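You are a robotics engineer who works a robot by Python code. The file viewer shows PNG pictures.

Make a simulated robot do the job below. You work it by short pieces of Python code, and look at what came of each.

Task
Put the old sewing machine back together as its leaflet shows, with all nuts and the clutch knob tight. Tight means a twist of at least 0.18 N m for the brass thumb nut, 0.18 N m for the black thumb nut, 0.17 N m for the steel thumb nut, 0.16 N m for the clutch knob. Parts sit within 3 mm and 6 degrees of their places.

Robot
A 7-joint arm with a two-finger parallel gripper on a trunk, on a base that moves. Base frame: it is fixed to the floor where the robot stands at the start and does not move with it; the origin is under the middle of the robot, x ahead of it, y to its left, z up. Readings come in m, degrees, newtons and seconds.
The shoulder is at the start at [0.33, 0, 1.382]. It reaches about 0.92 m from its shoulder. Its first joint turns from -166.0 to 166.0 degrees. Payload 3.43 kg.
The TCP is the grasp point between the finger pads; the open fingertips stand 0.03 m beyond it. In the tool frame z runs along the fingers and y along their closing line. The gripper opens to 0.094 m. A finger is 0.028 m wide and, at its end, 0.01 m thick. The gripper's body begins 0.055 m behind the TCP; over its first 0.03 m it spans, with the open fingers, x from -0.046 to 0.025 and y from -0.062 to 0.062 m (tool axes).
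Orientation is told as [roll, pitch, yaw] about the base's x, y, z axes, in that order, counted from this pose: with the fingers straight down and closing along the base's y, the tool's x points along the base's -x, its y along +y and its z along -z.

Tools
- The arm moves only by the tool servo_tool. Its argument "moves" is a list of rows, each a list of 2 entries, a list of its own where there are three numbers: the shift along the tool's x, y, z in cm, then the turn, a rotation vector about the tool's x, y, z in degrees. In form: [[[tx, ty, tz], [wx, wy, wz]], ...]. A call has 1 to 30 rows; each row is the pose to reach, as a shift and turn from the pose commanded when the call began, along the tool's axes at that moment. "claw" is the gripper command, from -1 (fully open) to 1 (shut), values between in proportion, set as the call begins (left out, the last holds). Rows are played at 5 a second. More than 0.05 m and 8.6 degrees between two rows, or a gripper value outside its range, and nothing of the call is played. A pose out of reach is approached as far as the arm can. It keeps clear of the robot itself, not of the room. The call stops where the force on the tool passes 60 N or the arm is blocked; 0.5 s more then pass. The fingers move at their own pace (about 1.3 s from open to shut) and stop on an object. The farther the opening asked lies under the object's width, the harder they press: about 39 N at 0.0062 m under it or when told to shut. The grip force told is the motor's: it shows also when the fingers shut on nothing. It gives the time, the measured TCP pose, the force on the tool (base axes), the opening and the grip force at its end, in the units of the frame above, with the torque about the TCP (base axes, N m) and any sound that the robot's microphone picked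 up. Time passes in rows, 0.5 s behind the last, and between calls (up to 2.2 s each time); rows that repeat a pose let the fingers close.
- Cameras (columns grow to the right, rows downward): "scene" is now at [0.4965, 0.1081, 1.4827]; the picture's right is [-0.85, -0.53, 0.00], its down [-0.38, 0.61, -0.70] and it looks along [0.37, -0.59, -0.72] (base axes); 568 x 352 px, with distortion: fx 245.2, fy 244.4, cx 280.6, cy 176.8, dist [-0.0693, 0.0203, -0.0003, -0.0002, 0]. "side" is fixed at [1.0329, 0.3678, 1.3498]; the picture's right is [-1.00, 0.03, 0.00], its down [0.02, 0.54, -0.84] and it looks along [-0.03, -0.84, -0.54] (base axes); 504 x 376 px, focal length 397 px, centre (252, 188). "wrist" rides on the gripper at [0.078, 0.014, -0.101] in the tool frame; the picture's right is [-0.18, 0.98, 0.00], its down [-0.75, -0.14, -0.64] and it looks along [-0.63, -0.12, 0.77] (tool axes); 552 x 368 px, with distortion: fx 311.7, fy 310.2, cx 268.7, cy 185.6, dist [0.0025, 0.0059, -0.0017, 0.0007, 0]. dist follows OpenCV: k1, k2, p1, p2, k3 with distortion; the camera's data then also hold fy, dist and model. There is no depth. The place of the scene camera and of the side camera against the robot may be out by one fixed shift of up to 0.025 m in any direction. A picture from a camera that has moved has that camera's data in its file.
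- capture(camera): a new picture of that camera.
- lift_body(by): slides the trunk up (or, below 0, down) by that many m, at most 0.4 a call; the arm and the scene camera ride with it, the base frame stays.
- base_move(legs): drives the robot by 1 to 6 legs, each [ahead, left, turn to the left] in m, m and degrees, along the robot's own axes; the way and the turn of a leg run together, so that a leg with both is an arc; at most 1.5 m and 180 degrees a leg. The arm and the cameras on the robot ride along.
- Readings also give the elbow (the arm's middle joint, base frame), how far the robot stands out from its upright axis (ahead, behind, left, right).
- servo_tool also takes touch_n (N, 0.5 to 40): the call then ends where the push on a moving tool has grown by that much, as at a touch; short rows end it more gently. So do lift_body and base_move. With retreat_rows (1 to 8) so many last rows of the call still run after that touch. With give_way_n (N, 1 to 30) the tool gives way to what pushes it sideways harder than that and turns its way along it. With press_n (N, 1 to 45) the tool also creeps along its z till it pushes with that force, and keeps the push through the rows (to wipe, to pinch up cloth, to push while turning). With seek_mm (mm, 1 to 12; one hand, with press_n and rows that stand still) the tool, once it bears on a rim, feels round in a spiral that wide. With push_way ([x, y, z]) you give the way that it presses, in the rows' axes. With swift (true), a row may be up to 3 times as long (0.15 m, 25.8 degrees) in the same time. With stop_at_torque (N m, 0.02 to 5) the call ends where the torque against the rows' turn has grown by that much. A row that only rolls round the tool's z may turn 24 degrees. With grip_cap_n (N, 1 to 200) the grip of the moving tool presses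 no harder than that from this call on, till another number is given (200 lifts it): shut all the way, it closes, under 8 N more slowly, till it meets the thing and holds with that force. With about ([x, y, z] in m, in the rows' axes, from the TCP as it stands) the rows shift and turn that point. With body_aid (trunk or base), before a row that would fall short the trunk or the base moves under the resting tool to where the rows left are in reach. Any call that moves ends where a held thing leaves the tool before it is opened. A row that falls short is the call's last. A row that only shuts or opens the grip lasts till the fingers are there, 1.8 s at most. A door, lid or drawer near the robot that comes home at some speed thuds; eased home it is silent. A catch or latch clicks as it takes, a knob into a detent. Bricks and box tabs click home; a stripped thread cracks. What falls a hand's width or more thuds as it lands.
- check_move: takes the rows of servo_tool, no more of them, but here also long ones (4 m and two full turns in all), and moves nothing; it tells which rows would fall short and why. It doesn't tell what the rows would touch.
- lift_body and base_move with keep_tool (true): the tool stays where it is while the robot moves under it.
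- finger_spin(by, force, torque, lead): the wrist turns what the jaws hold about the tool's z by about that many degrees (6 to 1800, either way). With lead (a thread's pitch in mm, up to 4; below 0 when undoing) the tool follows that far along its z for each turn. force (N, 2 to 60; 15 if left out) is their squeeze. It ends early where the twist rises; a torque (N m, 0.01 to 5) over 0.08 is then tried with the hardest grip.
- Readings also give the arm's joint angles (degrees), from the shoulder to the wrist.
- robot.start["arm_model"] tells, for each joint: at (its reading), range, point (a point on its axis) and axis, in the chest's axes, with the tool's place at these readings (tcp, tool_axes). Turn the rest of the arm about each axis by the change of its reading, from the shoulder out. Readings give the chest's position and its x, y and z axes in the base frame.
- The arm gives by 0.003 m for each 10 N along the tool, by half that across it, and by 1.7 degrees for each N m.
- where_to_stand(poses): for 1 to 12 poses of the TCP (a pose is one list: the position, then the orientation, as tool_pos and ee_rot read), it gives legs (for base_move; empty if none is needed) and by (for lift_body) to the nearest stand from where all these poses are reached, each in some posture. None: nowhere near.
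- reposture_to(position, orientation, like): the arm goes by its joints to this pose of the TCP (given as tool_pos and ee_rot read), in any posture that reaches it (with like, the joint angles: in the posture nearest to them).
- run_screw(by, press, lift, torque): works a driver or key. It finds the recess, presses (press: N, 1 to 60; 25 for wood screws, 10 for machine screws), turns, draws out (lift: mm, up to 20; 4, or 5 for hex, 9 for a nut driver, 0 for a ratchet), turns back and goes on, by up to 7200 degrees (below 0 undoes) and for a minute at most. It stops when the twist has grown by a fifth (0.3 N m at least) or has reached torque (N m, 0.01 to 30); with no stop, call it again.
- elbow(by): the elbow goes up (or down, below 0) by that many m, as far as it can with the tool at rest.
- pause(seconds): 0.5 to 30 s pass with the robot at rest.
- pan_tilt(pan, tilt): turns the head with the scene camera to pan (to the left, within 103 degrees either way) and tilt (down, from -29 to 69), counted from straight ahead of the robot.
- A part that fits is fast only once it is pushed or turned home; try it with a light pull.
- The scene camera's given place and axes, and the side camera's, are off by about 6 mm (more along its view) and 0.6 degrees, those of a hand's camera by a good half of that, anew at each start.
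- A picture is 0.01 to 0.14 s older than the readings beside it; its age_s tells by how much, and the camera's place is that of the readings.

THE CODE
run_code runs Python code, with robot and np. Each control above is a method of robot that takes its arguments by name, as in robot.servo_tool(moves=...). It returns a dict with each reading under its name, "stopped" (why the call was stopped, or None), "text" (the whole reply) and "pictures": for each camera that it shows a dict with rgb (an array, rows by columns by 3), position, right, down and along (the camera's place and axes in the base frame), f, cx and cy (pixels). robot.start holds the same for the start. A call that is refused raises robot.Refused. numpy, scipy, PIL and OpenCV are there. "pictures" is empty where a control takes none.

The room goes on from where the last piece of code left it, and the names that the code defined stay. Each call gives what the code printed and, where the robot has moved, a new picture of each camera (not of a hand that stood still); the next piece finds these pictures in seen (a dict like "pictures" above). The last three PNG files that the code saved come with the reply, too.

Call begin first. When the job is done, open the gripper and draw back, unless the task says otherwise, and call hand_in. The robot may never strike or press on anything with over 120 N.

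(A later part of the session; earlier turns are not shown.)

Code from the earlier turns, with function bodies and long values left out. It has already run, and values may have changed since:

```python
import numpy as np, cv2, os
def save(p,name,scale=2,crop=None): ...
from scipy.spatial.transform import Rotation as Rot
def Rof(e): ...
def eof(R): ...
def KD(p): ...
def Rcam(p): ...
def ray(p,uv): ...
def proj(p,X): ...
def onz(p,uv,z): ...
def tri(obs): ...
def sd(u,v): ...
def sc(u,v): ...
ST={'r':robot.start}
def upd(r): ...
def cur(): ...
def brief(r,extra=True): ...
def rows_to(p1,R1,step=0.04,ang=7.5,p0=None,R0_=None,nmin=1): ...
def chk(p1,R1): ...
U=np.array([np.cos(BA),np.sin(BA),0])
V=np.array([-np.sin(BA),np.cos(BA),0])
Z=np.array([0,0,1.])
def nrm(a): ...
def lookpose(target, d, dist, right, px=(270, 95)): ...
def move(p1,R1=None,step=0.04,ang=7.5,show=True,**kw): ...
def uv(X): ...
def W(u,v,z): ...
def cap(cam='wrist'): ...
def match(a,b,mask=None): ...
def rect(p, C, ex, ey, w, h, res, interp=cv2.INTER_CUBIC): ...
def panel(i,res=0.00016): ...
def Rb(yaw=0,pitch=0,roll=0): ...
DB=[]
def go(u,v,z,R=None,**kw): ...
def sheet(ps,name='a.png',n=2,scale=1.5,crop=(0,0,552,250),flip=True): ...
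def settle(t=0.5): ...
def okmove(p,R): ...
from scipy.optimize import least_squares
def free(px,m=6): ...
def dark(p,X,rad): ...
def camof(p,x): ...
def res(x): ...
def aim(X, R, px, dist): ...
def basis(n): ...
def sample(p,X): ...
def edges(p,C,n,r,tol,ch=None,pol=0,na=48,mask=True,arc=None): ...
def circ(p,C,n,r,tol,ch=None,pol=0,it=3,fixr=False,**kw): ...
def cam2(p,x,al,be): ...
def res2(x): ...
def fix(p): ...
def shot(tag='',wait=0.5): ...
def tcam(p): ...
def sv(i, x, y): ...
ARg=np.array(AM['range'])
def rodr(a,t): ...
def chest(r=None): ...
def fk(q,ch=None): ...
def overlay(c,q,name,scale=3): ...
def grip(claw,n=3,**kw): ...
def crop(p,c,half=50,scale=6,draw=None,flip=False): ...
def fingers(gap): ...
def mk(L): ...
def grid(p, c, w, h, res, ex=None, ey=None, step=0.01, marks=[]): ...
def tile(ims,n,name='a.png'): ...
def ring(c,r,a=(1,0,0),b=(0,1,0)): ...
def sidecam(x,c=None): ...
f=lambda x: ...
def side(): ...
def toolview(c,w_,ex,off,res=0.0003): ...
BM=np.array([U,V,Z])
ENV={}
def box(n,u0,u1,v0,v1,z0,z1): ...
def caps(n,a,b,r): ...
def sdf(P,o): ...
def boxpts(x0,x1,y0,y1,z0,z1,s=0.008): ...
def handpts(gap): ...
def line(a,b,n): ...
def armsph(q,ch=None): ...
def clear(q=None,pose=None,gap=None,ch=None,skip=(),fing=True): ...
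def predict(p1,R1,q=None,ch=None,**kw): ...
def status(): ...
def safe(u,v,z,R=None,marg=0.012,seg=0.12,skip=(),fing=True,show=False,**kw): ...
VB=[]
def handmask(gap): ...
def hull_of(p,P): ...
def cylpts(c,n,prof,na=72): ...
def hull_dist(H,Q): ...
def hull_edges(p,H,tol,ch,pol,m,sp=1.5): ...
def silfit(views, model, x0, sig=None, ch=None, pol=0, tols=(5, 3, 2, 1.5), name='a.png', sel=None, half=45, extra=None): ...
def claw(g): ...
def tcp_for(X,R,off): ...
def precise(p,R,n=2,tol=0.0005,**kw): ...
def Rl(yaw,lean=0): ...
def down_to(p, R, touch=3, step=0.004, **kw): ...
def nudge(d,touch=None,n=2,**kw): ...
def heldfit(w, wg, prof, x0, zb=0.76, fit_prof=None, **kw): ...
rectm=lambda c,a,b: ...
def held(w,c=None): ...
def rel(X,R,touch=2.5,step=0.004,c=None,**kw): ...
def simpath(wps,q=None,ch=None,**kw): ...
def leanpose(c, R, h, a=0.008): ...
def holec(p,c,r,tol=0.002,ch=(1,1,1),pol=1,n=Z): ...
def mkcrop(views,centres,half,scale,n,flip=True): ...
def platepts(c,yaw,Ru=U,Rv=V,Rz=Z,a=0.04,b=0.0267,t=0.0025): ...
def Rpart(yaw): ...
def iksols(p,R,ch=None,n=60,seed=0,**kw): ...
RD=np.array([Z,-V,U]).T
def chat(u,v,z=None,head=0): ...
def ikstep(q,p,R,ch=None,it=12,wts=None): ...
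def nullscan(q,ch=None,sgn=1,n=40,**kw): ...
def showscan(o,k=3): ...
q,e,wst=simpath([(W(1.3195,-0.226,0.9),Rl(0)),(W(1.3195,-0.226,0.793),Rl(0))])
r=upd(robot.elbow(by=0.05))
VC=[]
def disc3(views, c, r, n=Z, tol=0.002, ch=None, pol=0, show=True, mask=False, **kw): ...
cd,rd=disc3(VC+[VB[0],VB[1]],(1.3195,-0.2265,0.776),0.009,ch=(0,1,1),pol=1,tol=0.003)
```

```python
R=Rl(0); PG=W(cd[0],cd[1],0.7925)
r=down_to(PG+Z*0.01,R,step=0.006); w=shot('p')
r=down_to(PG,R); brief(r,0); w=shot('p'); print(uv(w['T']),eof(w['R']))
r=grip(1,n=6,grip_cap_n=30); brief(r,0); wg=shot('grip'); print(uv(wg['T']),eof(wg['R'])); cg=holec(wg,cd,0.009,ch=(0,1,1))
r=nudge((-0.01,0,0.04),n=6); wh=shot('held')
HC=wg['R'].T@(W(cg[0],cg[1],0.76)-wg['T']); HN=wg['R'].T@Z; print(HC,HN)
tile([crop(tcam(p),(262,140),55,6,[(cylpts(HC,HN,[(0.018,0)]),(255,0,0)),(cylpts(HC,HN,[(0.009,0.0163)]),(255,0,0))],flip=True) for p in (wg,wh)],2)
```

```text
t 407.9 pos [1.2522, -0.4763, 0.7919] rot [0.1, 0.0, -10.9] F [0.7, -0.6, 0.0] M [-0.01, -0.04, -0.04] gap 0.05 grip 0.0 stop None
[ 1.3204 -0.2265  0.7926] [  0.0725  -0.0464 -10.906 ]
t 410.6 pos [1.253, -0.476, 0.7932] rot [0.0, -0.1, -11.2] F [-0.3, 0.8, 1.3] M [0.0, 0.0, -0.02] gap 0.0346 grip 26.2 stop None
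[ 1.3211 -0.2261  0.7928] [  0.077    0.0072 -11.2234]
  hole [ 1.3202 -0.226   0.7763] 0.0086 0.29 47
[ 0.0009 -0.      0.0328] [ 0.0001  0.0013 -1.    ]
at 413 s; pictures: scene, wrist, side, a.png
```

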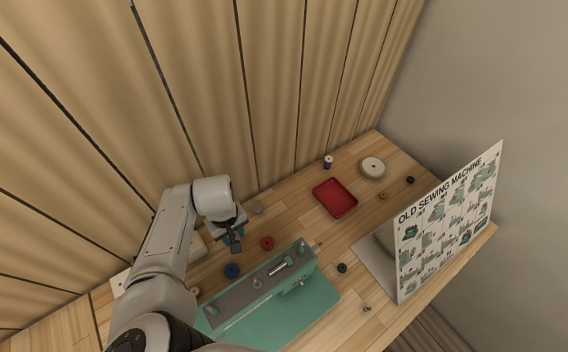

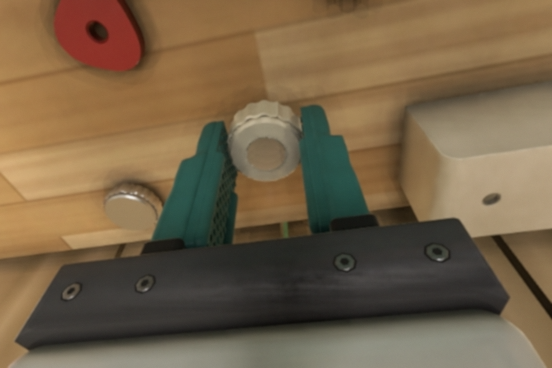

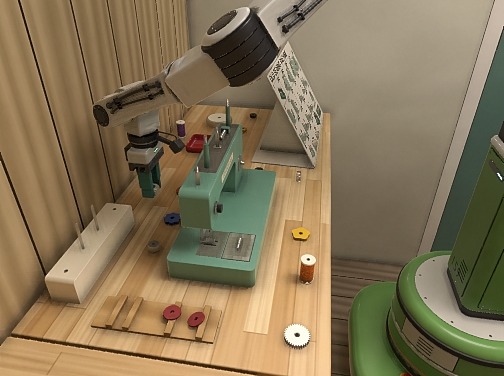

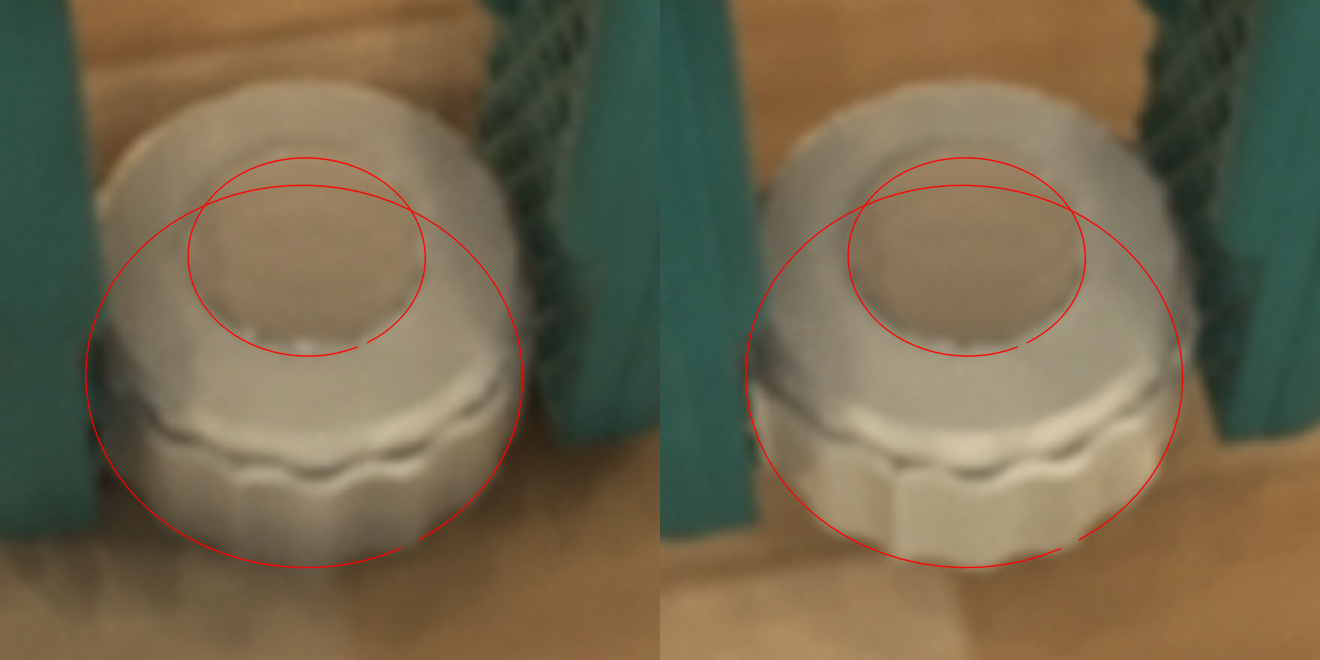

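```python
HC=np.array([0.0005,0,0.0328])
safe(1.30,-0.226,0.97,Rl(0)); safe(1.25,-0.25,1.10,Rl(0),show=True)
r=upd(robot.base_move(legs=[[-0.29,0,0]])); print(r['stopped'],r['robot x, y, heading'],uv(np.array(r['chest position']))); status()
q=np.array(r['joint angles'])
for wp in [(W(0.95,-0.28,1.05),Rl(-90)),(W(0.97,-0.28,1.02),Rl(-180)),(W(0.98,-0.29,0.96),Rl(-180,-45)),(W(0.99,-0.298,0.90),RD),(W(1.068,-0.297,0.864),RD)]:
    q,e,wst=predict(*wp,q); print('  ',np.round(q),round(e,4),wst,uv(fk(q)[2][3]))
```

```text
uv [ 1.2511 -0.2487  1.0995] rot [0.1 0.1 0.3] q [-65.1, 82.2, 96.5, 108.0, -80.6, -86.4, -44.0] elb [ 1.0347 -0.004   1.329 ] gap 0.0346 F [1.0, 0.2, -0.5] clr [(0.0749, 'fore2', 'wall'), (0.0749, 'wrist', 'wall'), (0.1196, 'body', 'wall')]
None [0.1528, -0.3616, -10.7] [ 0.5497 -0.3208  1.3865]
uv [ 0.9553 -0.2493  1.1004] rot [0.  0.1 0.4] q [-65.1, 82.2, 96.5, 108.0, -80.6, -86.4, -43.9] elb [ 0.7374 -0.0053  1.3307] gap 0.0346 F [-0.2, 0.3, -0.7] clr [(0.1715, 'fing', 'postR'), (0.1981, 'body', 'postR'), (0.2409, 'neck', 'postR')]
   [-60.  83. 105. 107. -79. -78.  41.] 0.0001 (0.1425, 'fing', 'column') [ 0.7627 -0.0195  1.3333]
   [-56.  86. 112. 101. -81. -70. 132.] 0.0001 (0.1145, 'cam', 'postR') [ 0.7847 -0.0345  1.345 ]
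   [-67.  71. 121. 122. -11. -61.  99.] 0.0 (0.0919, 'fing', 'arm') [ 0.7114 -0.0137  1.2507]
   [-85.  43. 140. 105.  76. -56.  67.] 0.0001 (0.0725, 'fing', 'shaftD') [ 0.5925 -0.0908  1.0963]
   [-72.  36. 124.  86.  79. -49.  60.] 0.0 (0.005, 'fing', 'arm') [ 0.641  -0.1388  1.0744]
at 419 s; pictures: scene, wrist, side
```

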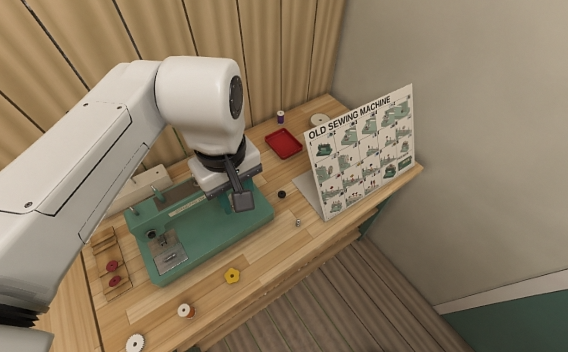

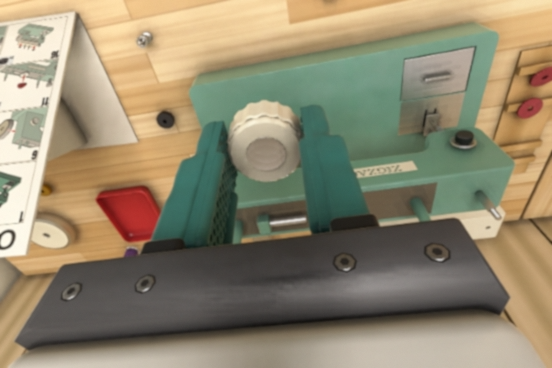

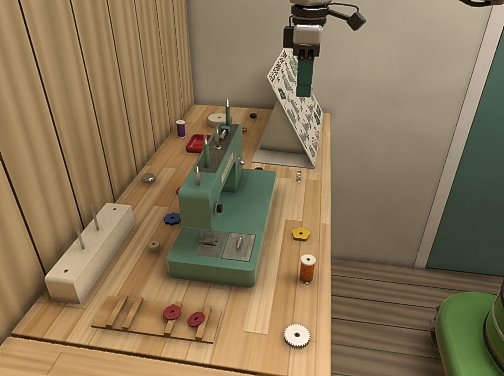

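```python
safe(0.95,-0.28,1.05,Rl(-90)); safe(0.97,-0.28,1.02,Rl(-180)); safe(0.98,-0.29,0.96,Rl(-180,-45),show=True); VS=[shot('shaftD')]
safe(1.0,-0.297,0.91,Rl(-180,-70),show=True); VS.append(shot('shaftD'))
safe(1.0,-0.297,0.87,RD,show=True); VS.append(shot('shaftD'))
safe(1.02,-0.32,0.865,RD); VS.append(shot('shaftD'))
safe(1.02,-0.275,0.865,RD); VS.append(shot('shaftD'))
safe(1.015,-0.297,0.862,RD); VS.append(shot('shaftD'))
tile([crop(p,proj(p,W(1.095,-0.297,0.864)),50,5) for p in VS],3)
```

```text
uv [ 0.98   -0.2901  0.9612] rot [  0.   45.1 180.1] q [-69.6, 69.3, 119.5, 121.9, -11.3, -61.5, 102.4] elb [ 0.7009 -0.0161  1.2392] gap 0.0346 F [0.0, 0.0, 0.0] clr [(0.0919, 'fing', 'arm'), (0.1582, 'body', 'column'), (0.1638, 'cam', 'postR')]
uv [ 0.9989 -0.2964  0.9102] rot [ -0.1  69.7 179.9] q [-79.7, 52.0, 129.8, 114.3, 35.2, -52.7, 90.4] elb [ 0.6281 -0.0524  1.1361] gap 0.0346 F [1.0, -0.8, -0.4] clr [(0.07, 'fing', 'shaftD'), (0.1155, 'body', 'bed'), (0.1564, 'neck', 'bench')]
uv [ 1.0006 -0.2961  0.8695] rot [-173.6   89.7    6.4] q [-85.6, 38.5, 138.4, 97.0, 81.6, -52.4, 62.3] elb [ 0.5902 -0.1144  1.0808] gap 0.0346 F [0.4, 0.5, -0.4] clr [(0.0456, 'fing', 'bed'), (0.0629, 'body', 'bench'), (0.0706, 'neck', 'bench')]
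at 434 s; pictures: scene, wrist, side, a.png
```

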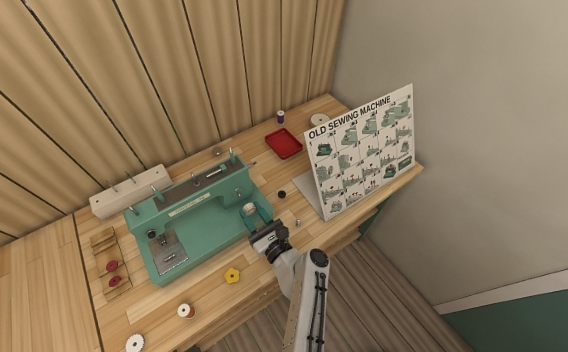

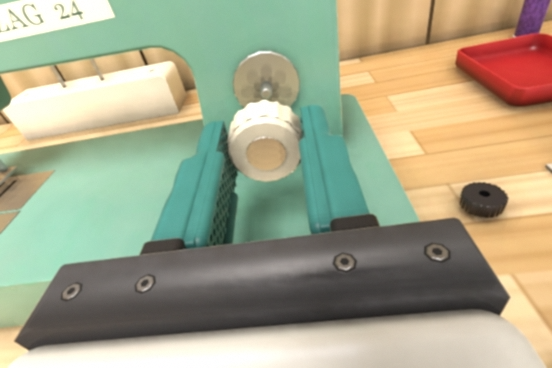

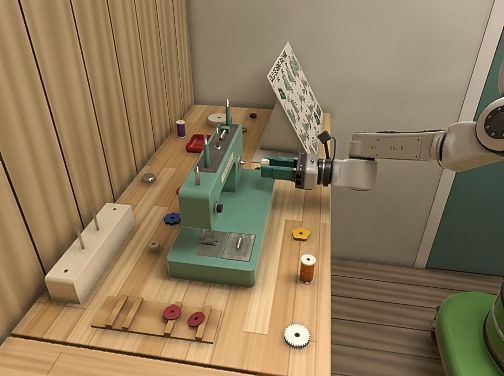

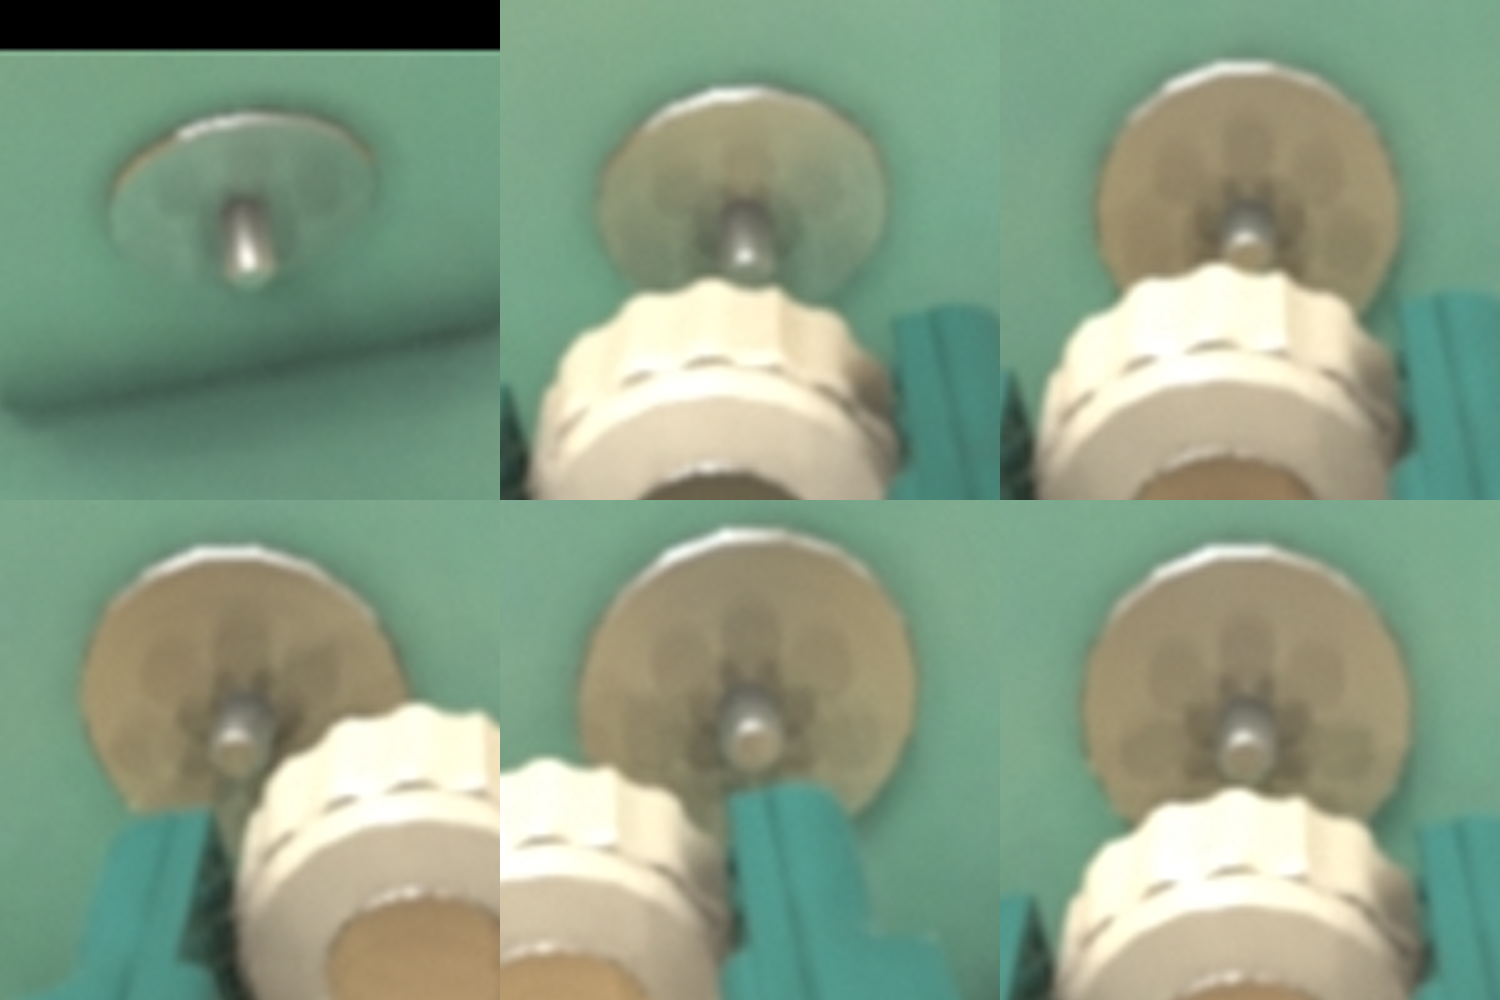

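```python
vs=mkcrop(VS,[proj(p,W(1.095,-0.297,0.864)) for p in VS],50,5,3,flip=False)
X,e=tri([vs(0,247,277),vs(1,747,268),vs(2,1247,254),vs(3,236,754),vs(4,749,746),vs(5,1245,762)]); print('tip',uv(X),e)
def notdial(p,E):
    H=hull_of(tcam(p),cylpts(HC,HN,[(0.0195,-0.001),(0.0195,0.017)])); return hull_dist(H,E)>1.5
xs=silfit(VS,lambda x:cylpts(W(x[0],x[1],x[2]),U,[(x[3],0),(x[3],0.001)]),[1.102,-0.2968,0.864,0.0205],ch=(1,-1,0),pol=-1,sel=notdial,tols=(4,2,1.5),half=50)
```

```text
tip [ 1.0899 -0.2964  0.8661] [0.5181 0.1977 0.6465 0.9015 1.7747 1.7939]
fit [ 1.1014 -0.2966  0.8658  0.0207] med px 0.44 [81, 83, 83, 78, 94, 101]
at 434 s; pictures: a.png
```

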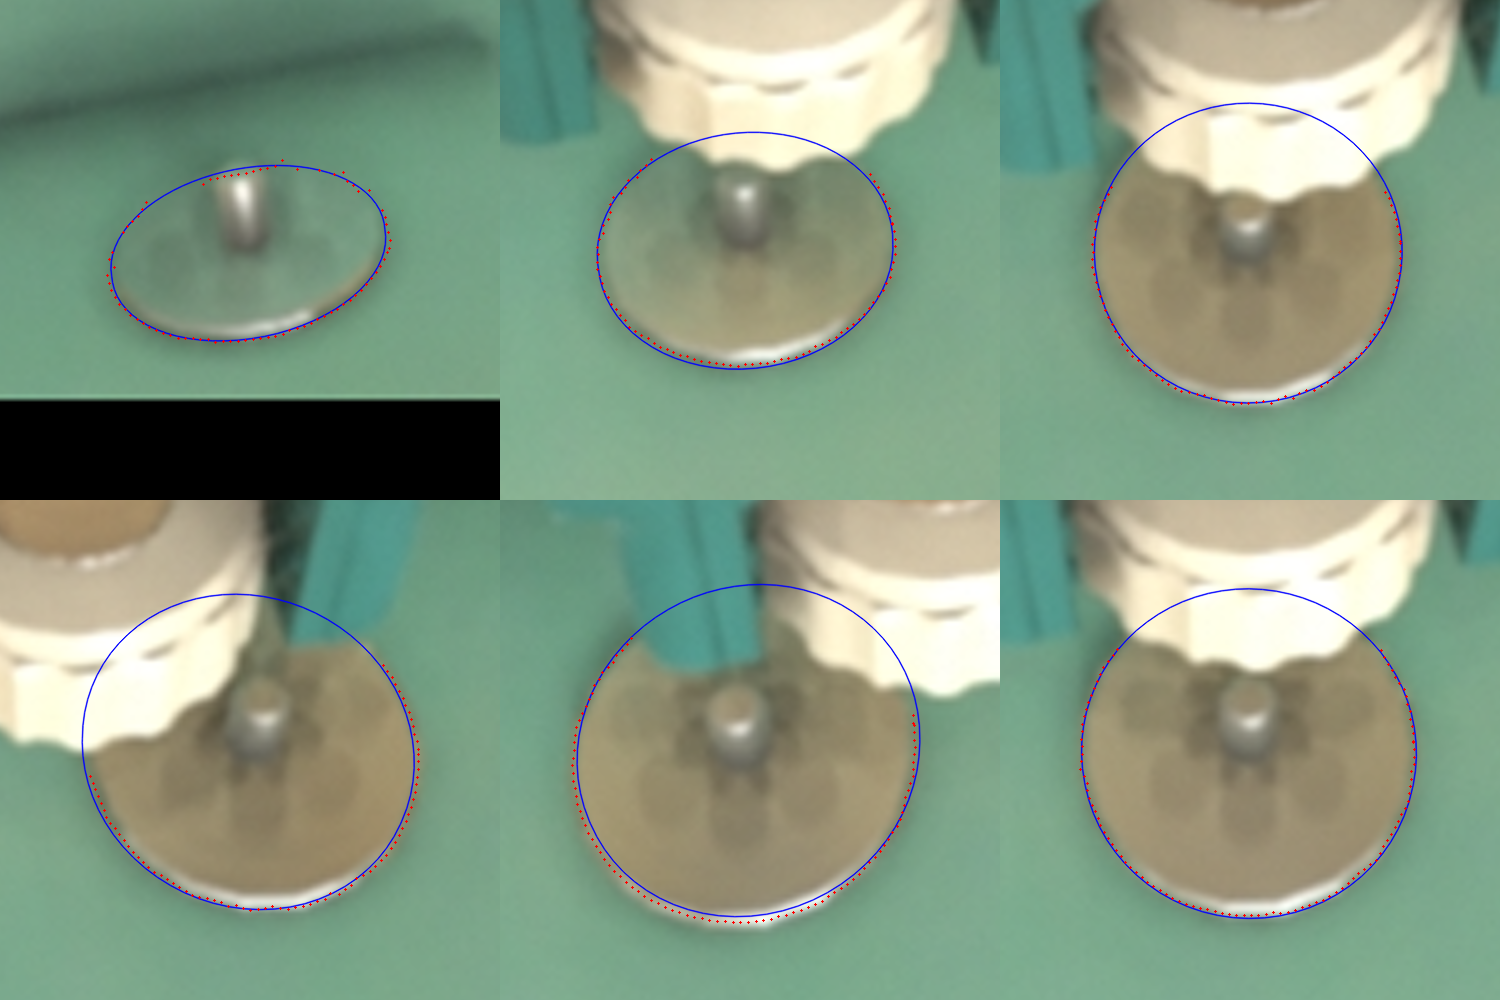

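```python
SH=W(1.09,-0.2965,0.866)
r=rel(SH-U*0.02,RD,step=0.006); w=shot('p'); print(held(w))
r=rel(SH-U*0.005,RD,step=0.003); w=shot('p'); print(held(w),r['stopped'])
r=rel(SH+U*0.014,RD,touch=4,step=0.001); brief(r); w2=shot('p'); print(held(w2),ST['r']['mean force'])
tile([crop(p,(262,135),60,6) for p in (w,w2)],2)
```

```text
[ 1.0695 -0.2972  0.8656]
[ 1.085  -0.2956  0.8657] None
t 440.3 pos [0.9797, -0.4934, 0.8641] rot [-112.9, 89.9, 55.9] F [0.1, -0.6, -1.1] M [0.01, 0.03, -0.05] gap 0.0346 grip 25.9 stop stopped in row 8: the force on the tool changed by as much as was asked; the commanded pose now lies on the row's line, as far along as the tool got
   q [-77.2, 34.6, 125.9, 88.7, 81.5, -46.4, 61.0] elbow [0.581, -0.2576, 1.0683]
   | joints allow a turn about the tool's z of: [130.0, -230.0]
   | stopped in row 8: the force on the tool changed by as much as was asked; the commanded pose now lies on the row's line, as far along as the tool got
[ 1.0895 -0.2961  0.866 ] [-0.25, 0.33, -0.85]
at 441 s; pictures: scene, wrist, side, a.png
```

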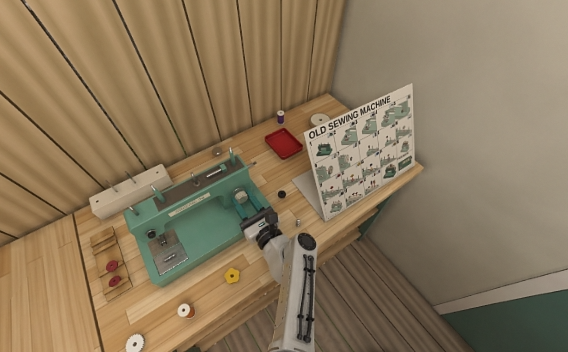

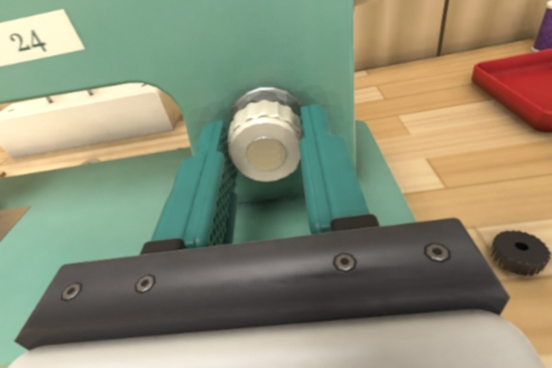

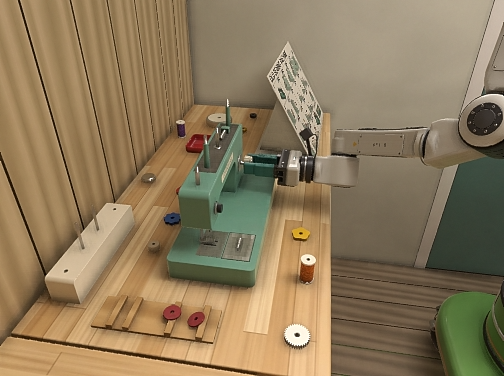

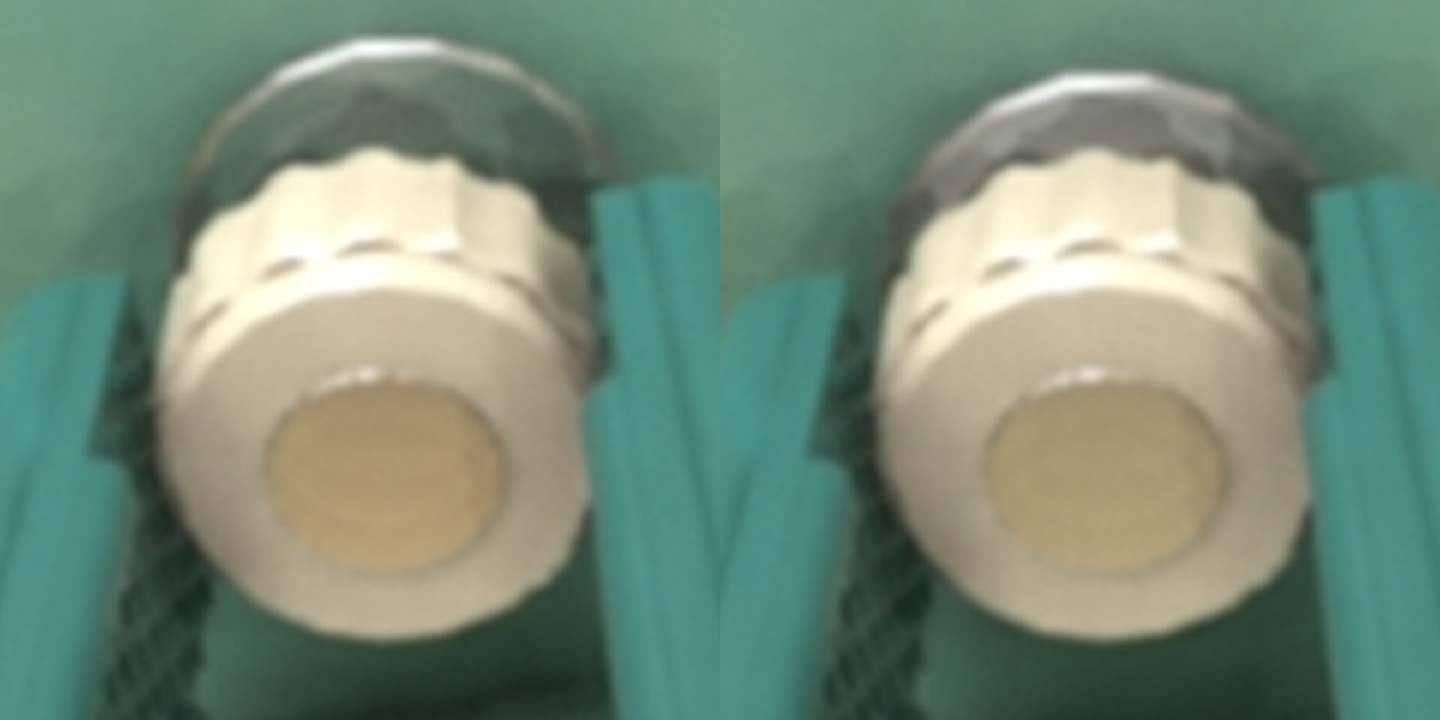

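```python
def seek(press=8,mm=3,n=3,**kw):
    r=upd(robot.servo_tool(moves=[[[0,0,0],[0,0,0]]]*n,press_n=press,seek_mm=mm,**kw)); brief(r); return r
r=seek(12,3); w2=shot('p'); print(held(w2),ST['r']['mean force'],np.degrees(Rot.from_matrix(RD.T@w2['R']).as_rotvec()))
tile([crop(p,(262,135),60,6) for p in (w,w2)],2)
```

```text
t 445.2 pos [0.9914, -0.4968, 0.8639] rot [-123.1, 89.6, 46.2] F [-3.6, 2.2, -0.1] M [0.04, -0.02, 0.05] gap 0.0346 grip 25.8 stop stopped in row 3: it sank and bears again, or is held from two sides; the commanded pose is now the measured one
   q [-74.7, 33.8, 123.3, 86.6, 81.8, -46.2, 60.7] elbow [0.5888, -0.2658, 1.0648]
   | mean force: [-6.88, 1.96, 0.13]
   | joints allow a turn about the tool's z of: [130.0, -230.0]
   | the tool went since the first touch: [0.0102, -0.0027, -0.0022]
   | heard: snap
   | stopped in row 3: it sank and bears again, or is held from two sides; the commanded pose is now the measured one
[ 1.1008 -0.2962  0.8646] [-2.65, 1.57, -0.18] [0.2754 0.2922 0.3275]
at 446 s; pictures: scene, wrist, side, a.png
```

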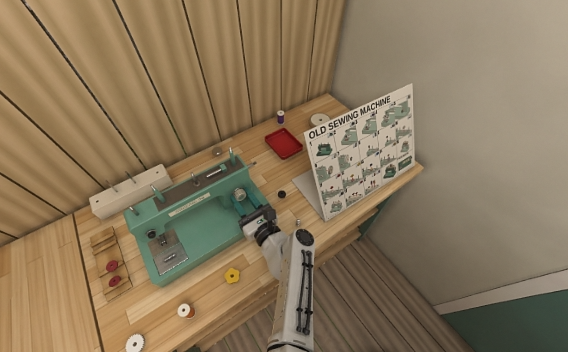

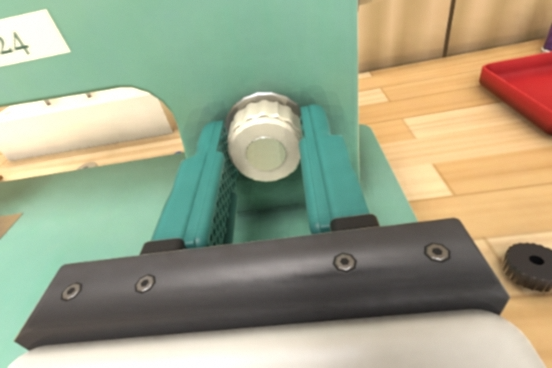

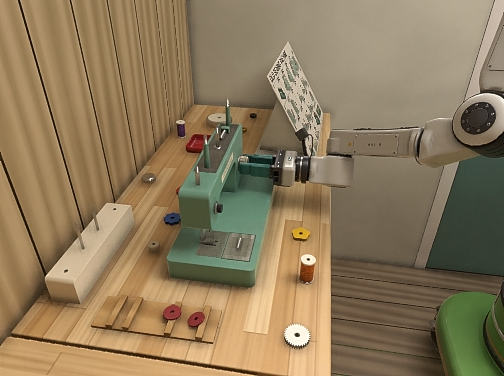

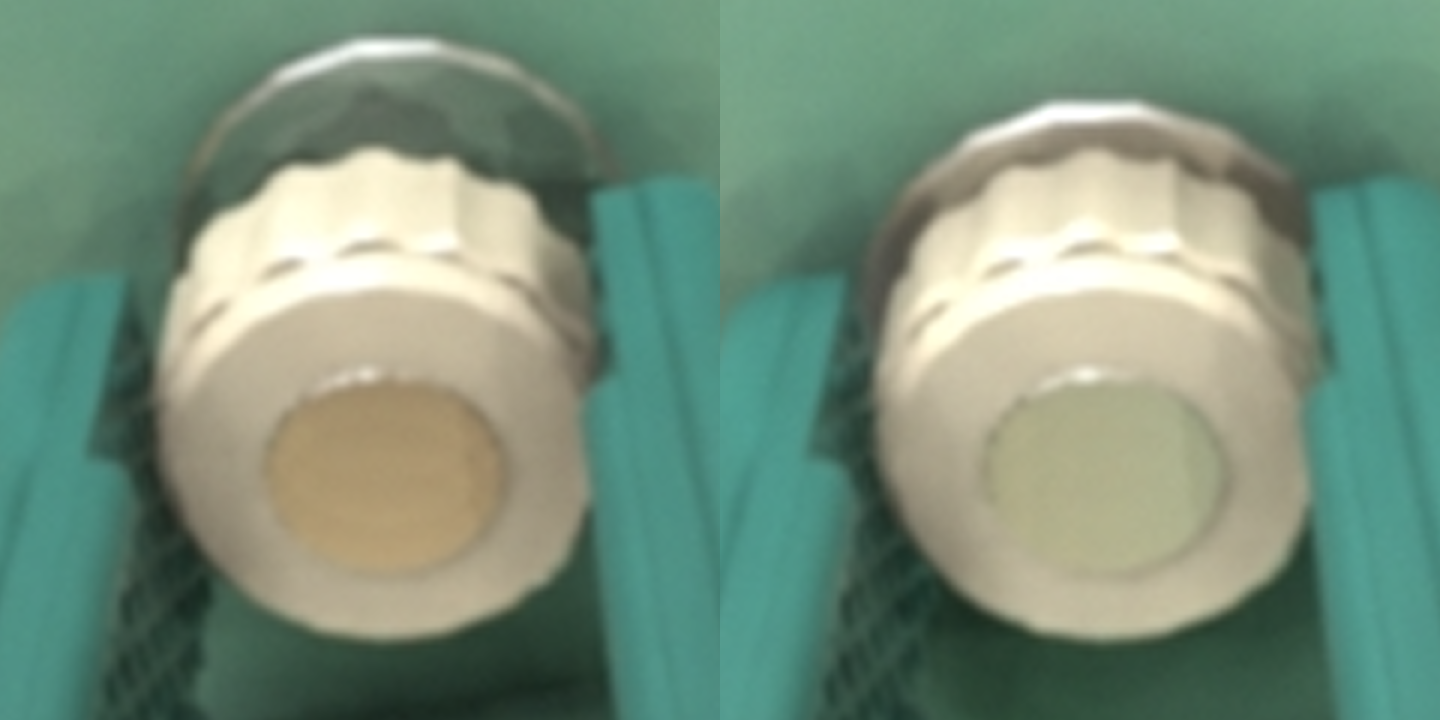

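```python
r=nudge((-0.0018,0,0),n=4); w=shot('p'); print(held(w),ST['r']['mean force'])
r=nudge((0.001,0,0),n=3); r=grip(claw(0.052),n=5); brief(r)
r=nudge((-0.04,0,0),n=5); w=shot('dial on')
safe(1.02,-0.297,0.92,Rl(-180,-60)); w2=shot('dial on'); safe(1.0,-0.29,0.98,Rl(-180,-35)); w3=shot('dial on')
print(disc3([w,w2],(1.085,-0.2965,0.8655),0.009,n=U,tol=0.002))
tile([crop(p,proj(p,W(1.09,-0.297,0.865)),50,5) for p in (w,w2,w3)],3)
ENV['shaftD']=('b',np.array([1.094,-0.2965,0.8655]),np.array([0.01,0.019,0.019]),np.eye(3))
```

```text
[ 1.1009 -0.2962  0.8646] [2.76, -0.04, 0.3]
t 449.6 pos [0.9909, -0.4957, 0.8647] rot [-111.9, 89.6, 57.3] F [0.3, -0.2, 0.3] M [0.01, -0.01, 0.05] gap 0.0517 grip 0.1 stop None
   q [-74.8, 34.0, 123.2, 86.8, 81.6, -46.1, 60.9] elbow [0.5896, -0.2658, 1.0665]
   | mean force: [0.08, -0.34, -0.72]
   | joints allow a turn about the tool's z of: [130.0, -230.0]
disc [ 1.0827 -0.2965  0.8653] 0.0088 med 0.06
(array([ 1.0827, -0.2965,  0.8653]), np.float64(0.008751615391939286))
at 455 s; pictures: scene, wrist, side, a.png
```

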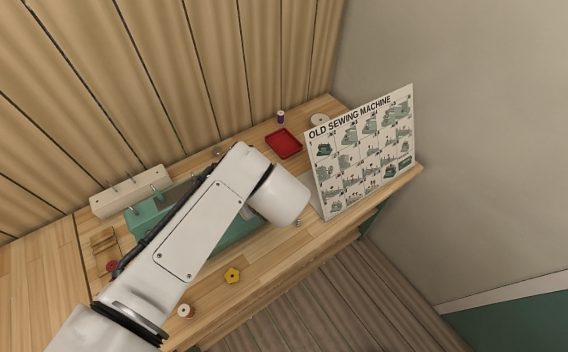

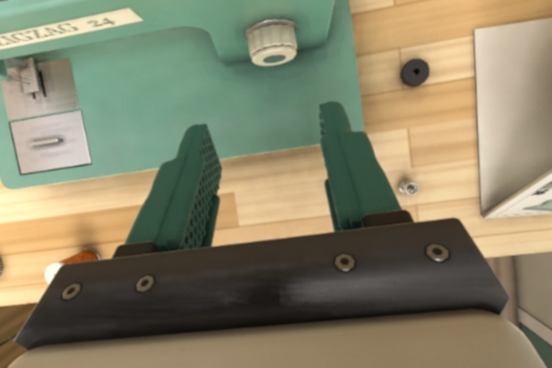

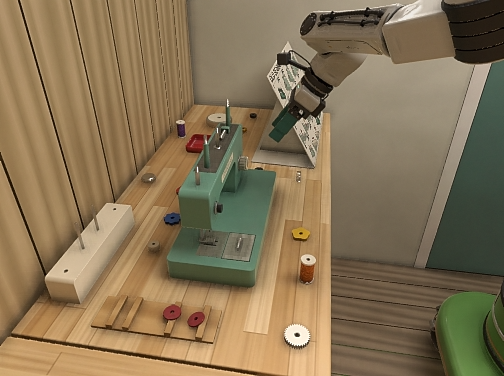

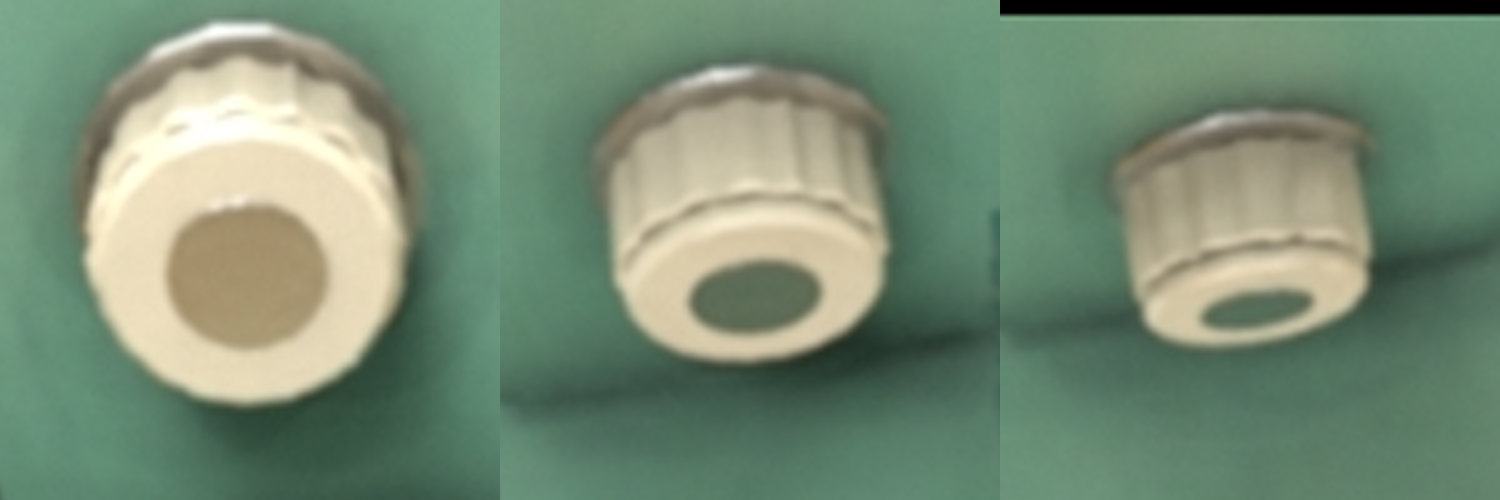

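```python
safe(0.97,-0.28,1.05,Rl(-180,0)); safe(0.96,-0.28,1.10,Rl(-90,0),claw=-1)
xw=silfit([VB[1],VB[2],DB[2]],lambda x:cylpts(W(x[0],x[1],0.76),Z,[(x[2]-0.004,0),(x[2],0.004),(x[2],x[3]-0.004),(x[2]-0.004,x[3])]),[1.2686,-0.761,0.045,0.022],tols=(5,3,2,1.5),half=60,name='b.png')
vs=mkcrop([VB[4],DB[1]],[proj(p,W(1.132,-0.365,0.91)) for p in (VB[4],DB[1])],40,6,2)
for n,a,b in [('tip',(0,622-480,715-480),(1,1305-480,686-480)),('shoulder',(0,697-480,718-480),(1,1228-480,702-480)),('collar',(0,840-480,718-480),(1,1072-480,731-480))]:
    X,e=tri([vs(*a),vs(*b)]); print(n,uv(X),e)
```

```text
fit [ 1.2708 -0.7642  0.0388  0.0251] med px 0.58 [130, 94, 92]
tip [ 1.1325 -0.3828  0.9126] [0.9048 0.948 ]
shoulder [ 1.1326 -0.37    0.9115] [0.7838 0.8303]
collar [ 1.1325 -0.3457  0.9113] [0.1877 0.2036]
at 460 s; pictures: scene, wrist, side, b.png
```

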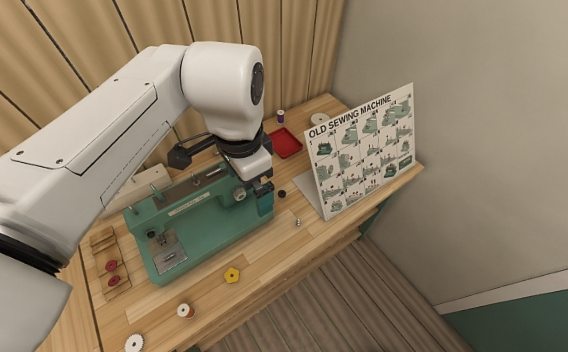

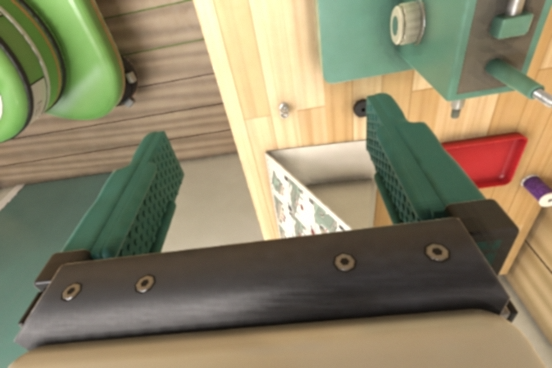

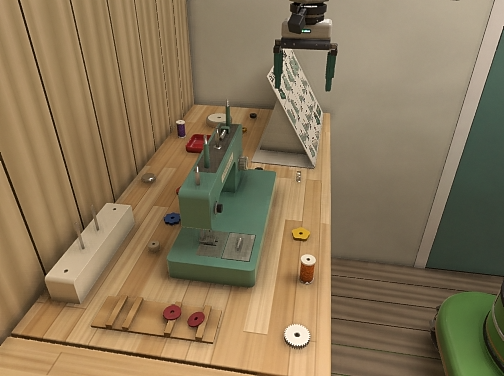

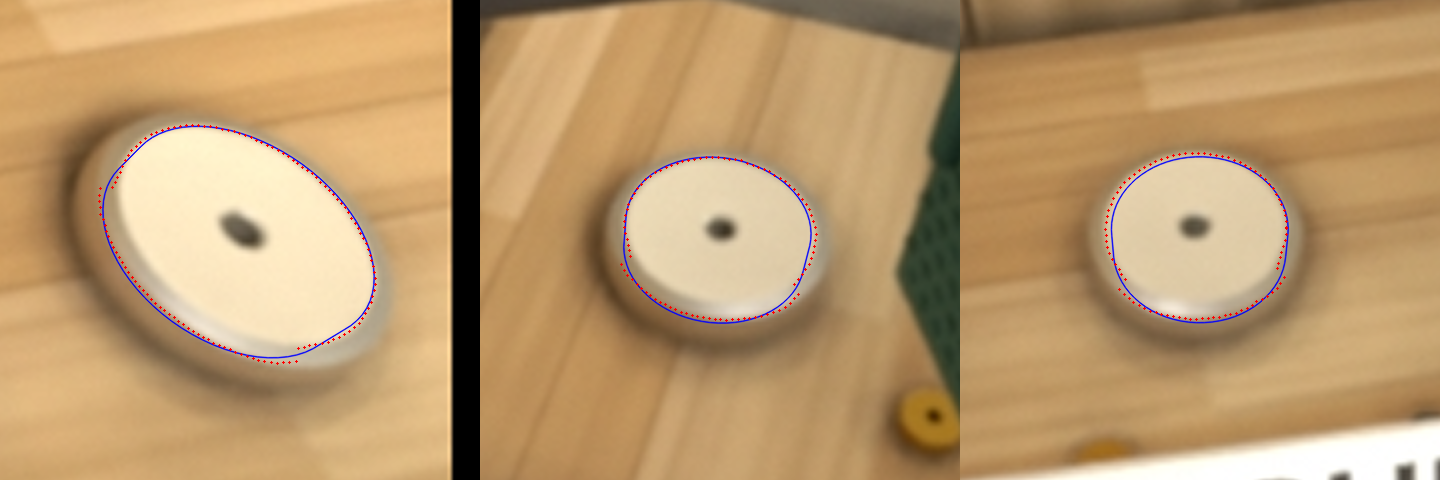

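```python
import time
ENV['shaftW']=('c',np.array([1.1325,-0.34,0.9113]),np.array([1.1325,-0.38,0.9113]),0.006)
RW=np.array([Z,U,V]).T; PW=W(1.1325,-0.385,0.9113)
t0=time.time()
for cu,cv,cz in [(0.86,-0.32,1.389),(0.86,-0.55,1.389),(0.86,-0.55,1.25),(0.86,-0.62,1.32)]:
    ch=chat(cu,cv,cz); so_=iksols(PW,RW,ch,n=40,fing=False,skip=('shaftW',)); print(cu,cv,cz,len(so_))
    for s_ in so_[:6]: print('   ',s_)
print(time.time()-t0)
```

```text
0.86 -0.32 1.389 17
    ((0.0222, 'wrist', 'gus0'), 0, array([-160.,  -66.,  -27.,   60.,  -97., -115.,    0.]), array([ 1.1597, -0.4469,  1.2076]))
    ((-0.0221, 'fore2', 'leaflet'), 0, array([-99., -61.,  51.,  76., 164., -78.,  48.]), array([ 0.9385, -0.6236,  1.1877]))
    ((-0.0405, 'fore2', 'gus0'), 12, array([ -76.,  -30.,   73.,   61.,  -63.,  103., -124.]), array([ 0.8525, -0.5007,  1.0632]))
    ((-0.041, 'fore2', 'leaflet'), 13, array([ -77.,  -31.,   71.,   61.,  -61.,  102., -125.]), array([ 0.8523, -0.5064,  1.0664]))
    ((-0.0436, 'fore2', 'leaflet'), 8, array([ -75.,  -26.,   79.,   60.,  -70.,  107., -122.]), array([ 0.8545, -0.4812,  1.053 ]))
    ((-0.0448, 'fore2', 'leaflet'), 7, array([ 105.,   25.,  -99.,   60.,  -72.,  108., -122.]), array([ 0.8555, -0.4754,  1.0503]))
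0.86 -0.55 1.389 24
    ((0.0222, 'wrist', 'gus0'), 4, array([-131.,  -62.,   39.,   86., -158.,  -51.,   21.]), array([ 1.0817, -0.7717,  1.1877]))
    ((0.0222, 'wrist', 'gus0'), 1, array([  44.,   64., -146.,   84., -148.,  -54.,   14.]), array([ 1.1057, -0.7561,  1.1993]))
    ((0.0222, 'wrist', 'gus0'), 1, array([  44.,   64., -146.,   84., -148.,  -54.,   14.]), array([ 1.1063, -0.7556,  1.1996]))
    ((0.0222, 'wrist', 'gus0'), 0, array([  52.,   60., -139.,   87., -164.,  -49.,   25.]), array([ 1.0678, -0.7787,  1.1808]))
    ((0.0222, 'wrist', 'gus0'), 0, array([  52.,   60., -139.,   87., -164.,  -49.,   25.]), array([ 1.0678, -0.7787,  1.1808]))
    ((-0.023, 'fore2', 'leaflet'), 0, array([-112.,  -52.,   49.,   94.,  164.,  -45.,   49.]), array([ 0.9876, -0.7953,  1.1393]))
0.86 -0.55 1.25 20
    ((0.0222, 'wrist', 'gus0'), 3, array([  46.,   83., -144.,  108., -136.,  -47.,    9.]), array([ 1.129 , -0.7958,  1.1722]))
    ((0.0222, 'wrist', 'gus0'), 0, array([  43.,   84., -147.,  108., -131.,  -50.,    5.]), array([ 1.1431, -0.7824,  1.1815]))
    ((-0.0014, 'fore1', 'leaflet'), 0, array([  60.,   74., -132.,  113., -164.,  -35.,   33.]), array([ 1.0589, -0.8387,  1.1239]))
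    ((-0.0014, 'fore1', 'leaflet'), 0, array([  60.,   74., -132.,  113., -164.,  -35.,   33.]), array([ 1.0589, -0.8388,  1.1238]))
    ((-0.0459, 'fore2', 'leaflet'), 0, array([-127.,   21.,  147.,  128.,   88., -114.,  112.]), array([ 0.8154, -0.4569,  0.8918]))
    ((-0.046, 'fore2', 'leaflet'), 1, array([  52.,  -20.,  -32.,  128.,   88., -114.,  112.]), array([ 0.8146, -0.4589,  0.8914]))
0.86 -0.62 1.32 25
    ((0.0222, 'wrist', 'gus0'), 3, array([  35.,   71., -144.,   95., -131.,  -47.,    4.]), array([ 1.1519, -0.7966,  1.1703]))
    ((0.0222, 'wrist', 'gus0'), 1, array([  32.,   72., -146.,   95., -127.,  -50.,    1.]), array([ 1.1617, -0.7856,  1.1774]))
    ((0.0201, 'fore1', 'leaflet'), 3, array([-132.,  -63.,   47.,  100., -158.,  -35.,   24.]), array([ 1.0926, -0.8403,  1.1298]))
    ((0.0104, 'fore1', 'leaflet'), 0, array([  51.,   62., -132.,  101., -164.,  -33.,   28.]), array([ 1.0815, -0.8454,  1.1226]))
    ((0.0101, 'fore1', 'leaflet'), 0, array([  51.,   62., -132.,  101., -164.,  -33.,   28.]), array([ 1.0812, -0.8455,  1.1224]))
    ((-0.028, 'fore2', 'gus0'), 1, array([-132.,  -65.,   30.,  114.,   49.,   35.,  166.]), array([ 1.0918, -0.846 ,  1.1355]))
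3.422922134399414
at 460 s; pictures: none, as the robot has not moved
```

```python
def jmarg(q,w7=1): 
    m=np.minimum(q-ARg[:,0],ARg[:,1]-q); return m[:6].min() if not w7 else m.min()
def armclear(q,ch,names=('upper','elbow','fore1','fore2'),skip=()):
    best=(9,)
    for n,P,r_ in armsph(q,ch):
        if n not in names: continue
        if n=='fore2': P=P[:-1]
        Pb=P@BM.T
        for k,o in ENV.items():
            if k in skip: continue
            best=min(best,(round(float((sdf(Pb,o)-r_).min()),4),n,k))
    return best
def manifold(p,R,ch,n=30,seed=0):
    rng=np.random.default_rng(seed); found=[]
    for i in range(n):
        q,e=ikstep(rng.uniform(ARg[:,0]*0.8,ARg[:,1]*0.8),p,R,ch,it=50)
        if e>3e-4: continue
        if found and (np.linalg.norm(np.array(found)-q,axis=1)<12).any(): continue
        found.append(q)
        for sg in(1,-1):
            qq=q.copy(); prev=None
            for k in range(80):
                t,Rq,pts,ax=fk(qq,ch); J=np.vstack([np.cross(ax,t-pts).T,ax.T*0.3]); nv=np.linalg.svd(J)[2][-1]
                nv=nv*sg if prev is None else nv*np.sign(nv@prev); prev=nv; qq=qq+nv*8
                if jmarg(qq)<0: break
                qq,e=ikstep(qq,p,R,ch); found.append(qq.copy())
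    return found
def best(p,R,ch,k=3,cs=0.03,js=15,**kw):
    out=[]
    for q in manifold(p,R,ch,**kw):
        m=jmarg(q)
        if m<3: continue
        c=armclear(q,ch); out.append((round(min(c[0]/cs,m/js,abs(q[5])/25),2),c,round(m),np.round(q),uv(fk(q,ch)[2][3])))
    return sorted(out,key=lambda a:-a[0])[:k]
t0=time.time(); PW=W(1.1325,-0.41,0.9113)
for cu in (0.86,):
  for cv in (-0.35,-0.45,-0.55,-0.65):
    for cz in (1.41,1.3,1.2):
        b=best(PW,RW,chat(cu,cv,cz),k=1,n=25); print(cu,cv,cz,b)
print(time.time()-t0)
```

```text
0.86 -0.35 1.41 [(-0.84, (-0.0251, 'fore2', 'leaflet'), 5, array([-98., -56.,  53.,  72., 159., -80.,  49.]), array([ 0.9326, -0.6383,  1.1853]))]
0.86 -0.35 1.3 [(-1.34, (-0.0403, 'fore2', 'leaflet'), 11, array([ 115.,   29., -107.,   81.,  -65.,  104., -106.]), array([ 0.8211, -0.521 ,  0.9712]))]
0.86 -0.35 1.2 [(np.float64(0.26), (0.0136, 'fore2', 'leaflet'), 4, array([  70.,   96., -143.,  104., -159.,  -70.,   32.]), array([ 1.0059, -0.6928,  1.2113]))]
0.86 -0.45 1.41 [(-0.87, (-0.0261, 'fore2', 'leaflet'), 5, array([-101.,  -54.,   50.,   84.,  159.,  -65.,   50.]), array([ 0.9415, -0.7237,  1.1706]))]
0.86 -0.45 1.3 [(-1.34, (-0.0402, 'fore2', 'leaflet'), 23, array([ 120.,   29., -124.,   91.,  -66.,   89., -105.]), array([ 0.8063, -0.6027,  0.9643]))]
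0.86 -0.45 1.2 [(np.float64(0.48), (0.022, 'fore2', 'leaflet'), 7, array([  65.,   93., -140.,  113., -155.,  -55.,   28.]), array([ 1.0391, -0.7767,  1.1885]))]
0.86 -0.55 1.41 [(np.float64(0.33), (0.04, 'fore2', 'leaflet'), 5, array([-131.,  -61.,   36.,   80., -158.,  -56.,   20.]), array([ 1.0801, -0.7688,  1.2038]))]
0.86 -0.55 1.3 [(np.float64(0.45), (0.0248, 'fore1', 'leaflet'), 7, array([  56.,   73., -140.,  103., -157.,  -45.,   24.]), array([ 1.0748, -0.8236,  1.1664]))]
0.86 -0.55 1.2 [(np.float64(0.73), (0.027, 'fore1', 'leaflet'), 11, array([  56.,   86., -136.,  117., -146.,  -41.,   21.]), array([ 1.0856, -0.8424,  1.1505]))]
0.86 -0.65 1.41 [(np.float64(0.69), (0.0428, 'fore1', 'leaflet'), 10, array([-141.,  -56.,   42.,   80., -153.,  -47.,   17.]), array([ 1.1018, -0.8133,  1.1783]))]
0.86 -0.65 1.3 [(np.float64(0.58), (0.0244, 'elbow', 'rwall'), 9, array([  40.,   70., -138.,  100., -139.,  -40.,   10.]), array([ 1.1336, -0.8506,  1.146 ]))]
0.86 -0.65 1.2 [(np.float64(0.59), (0.0186, 'elbow', 'rwall'), 9, array([  38.,   84., -138.,  114., -121.,  -40.,    0.]), array([ 1.1635, -0.8564,  1.1359]))]
7.838828086853027
at 460 s; pictures: none, as the robot has not moved
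```

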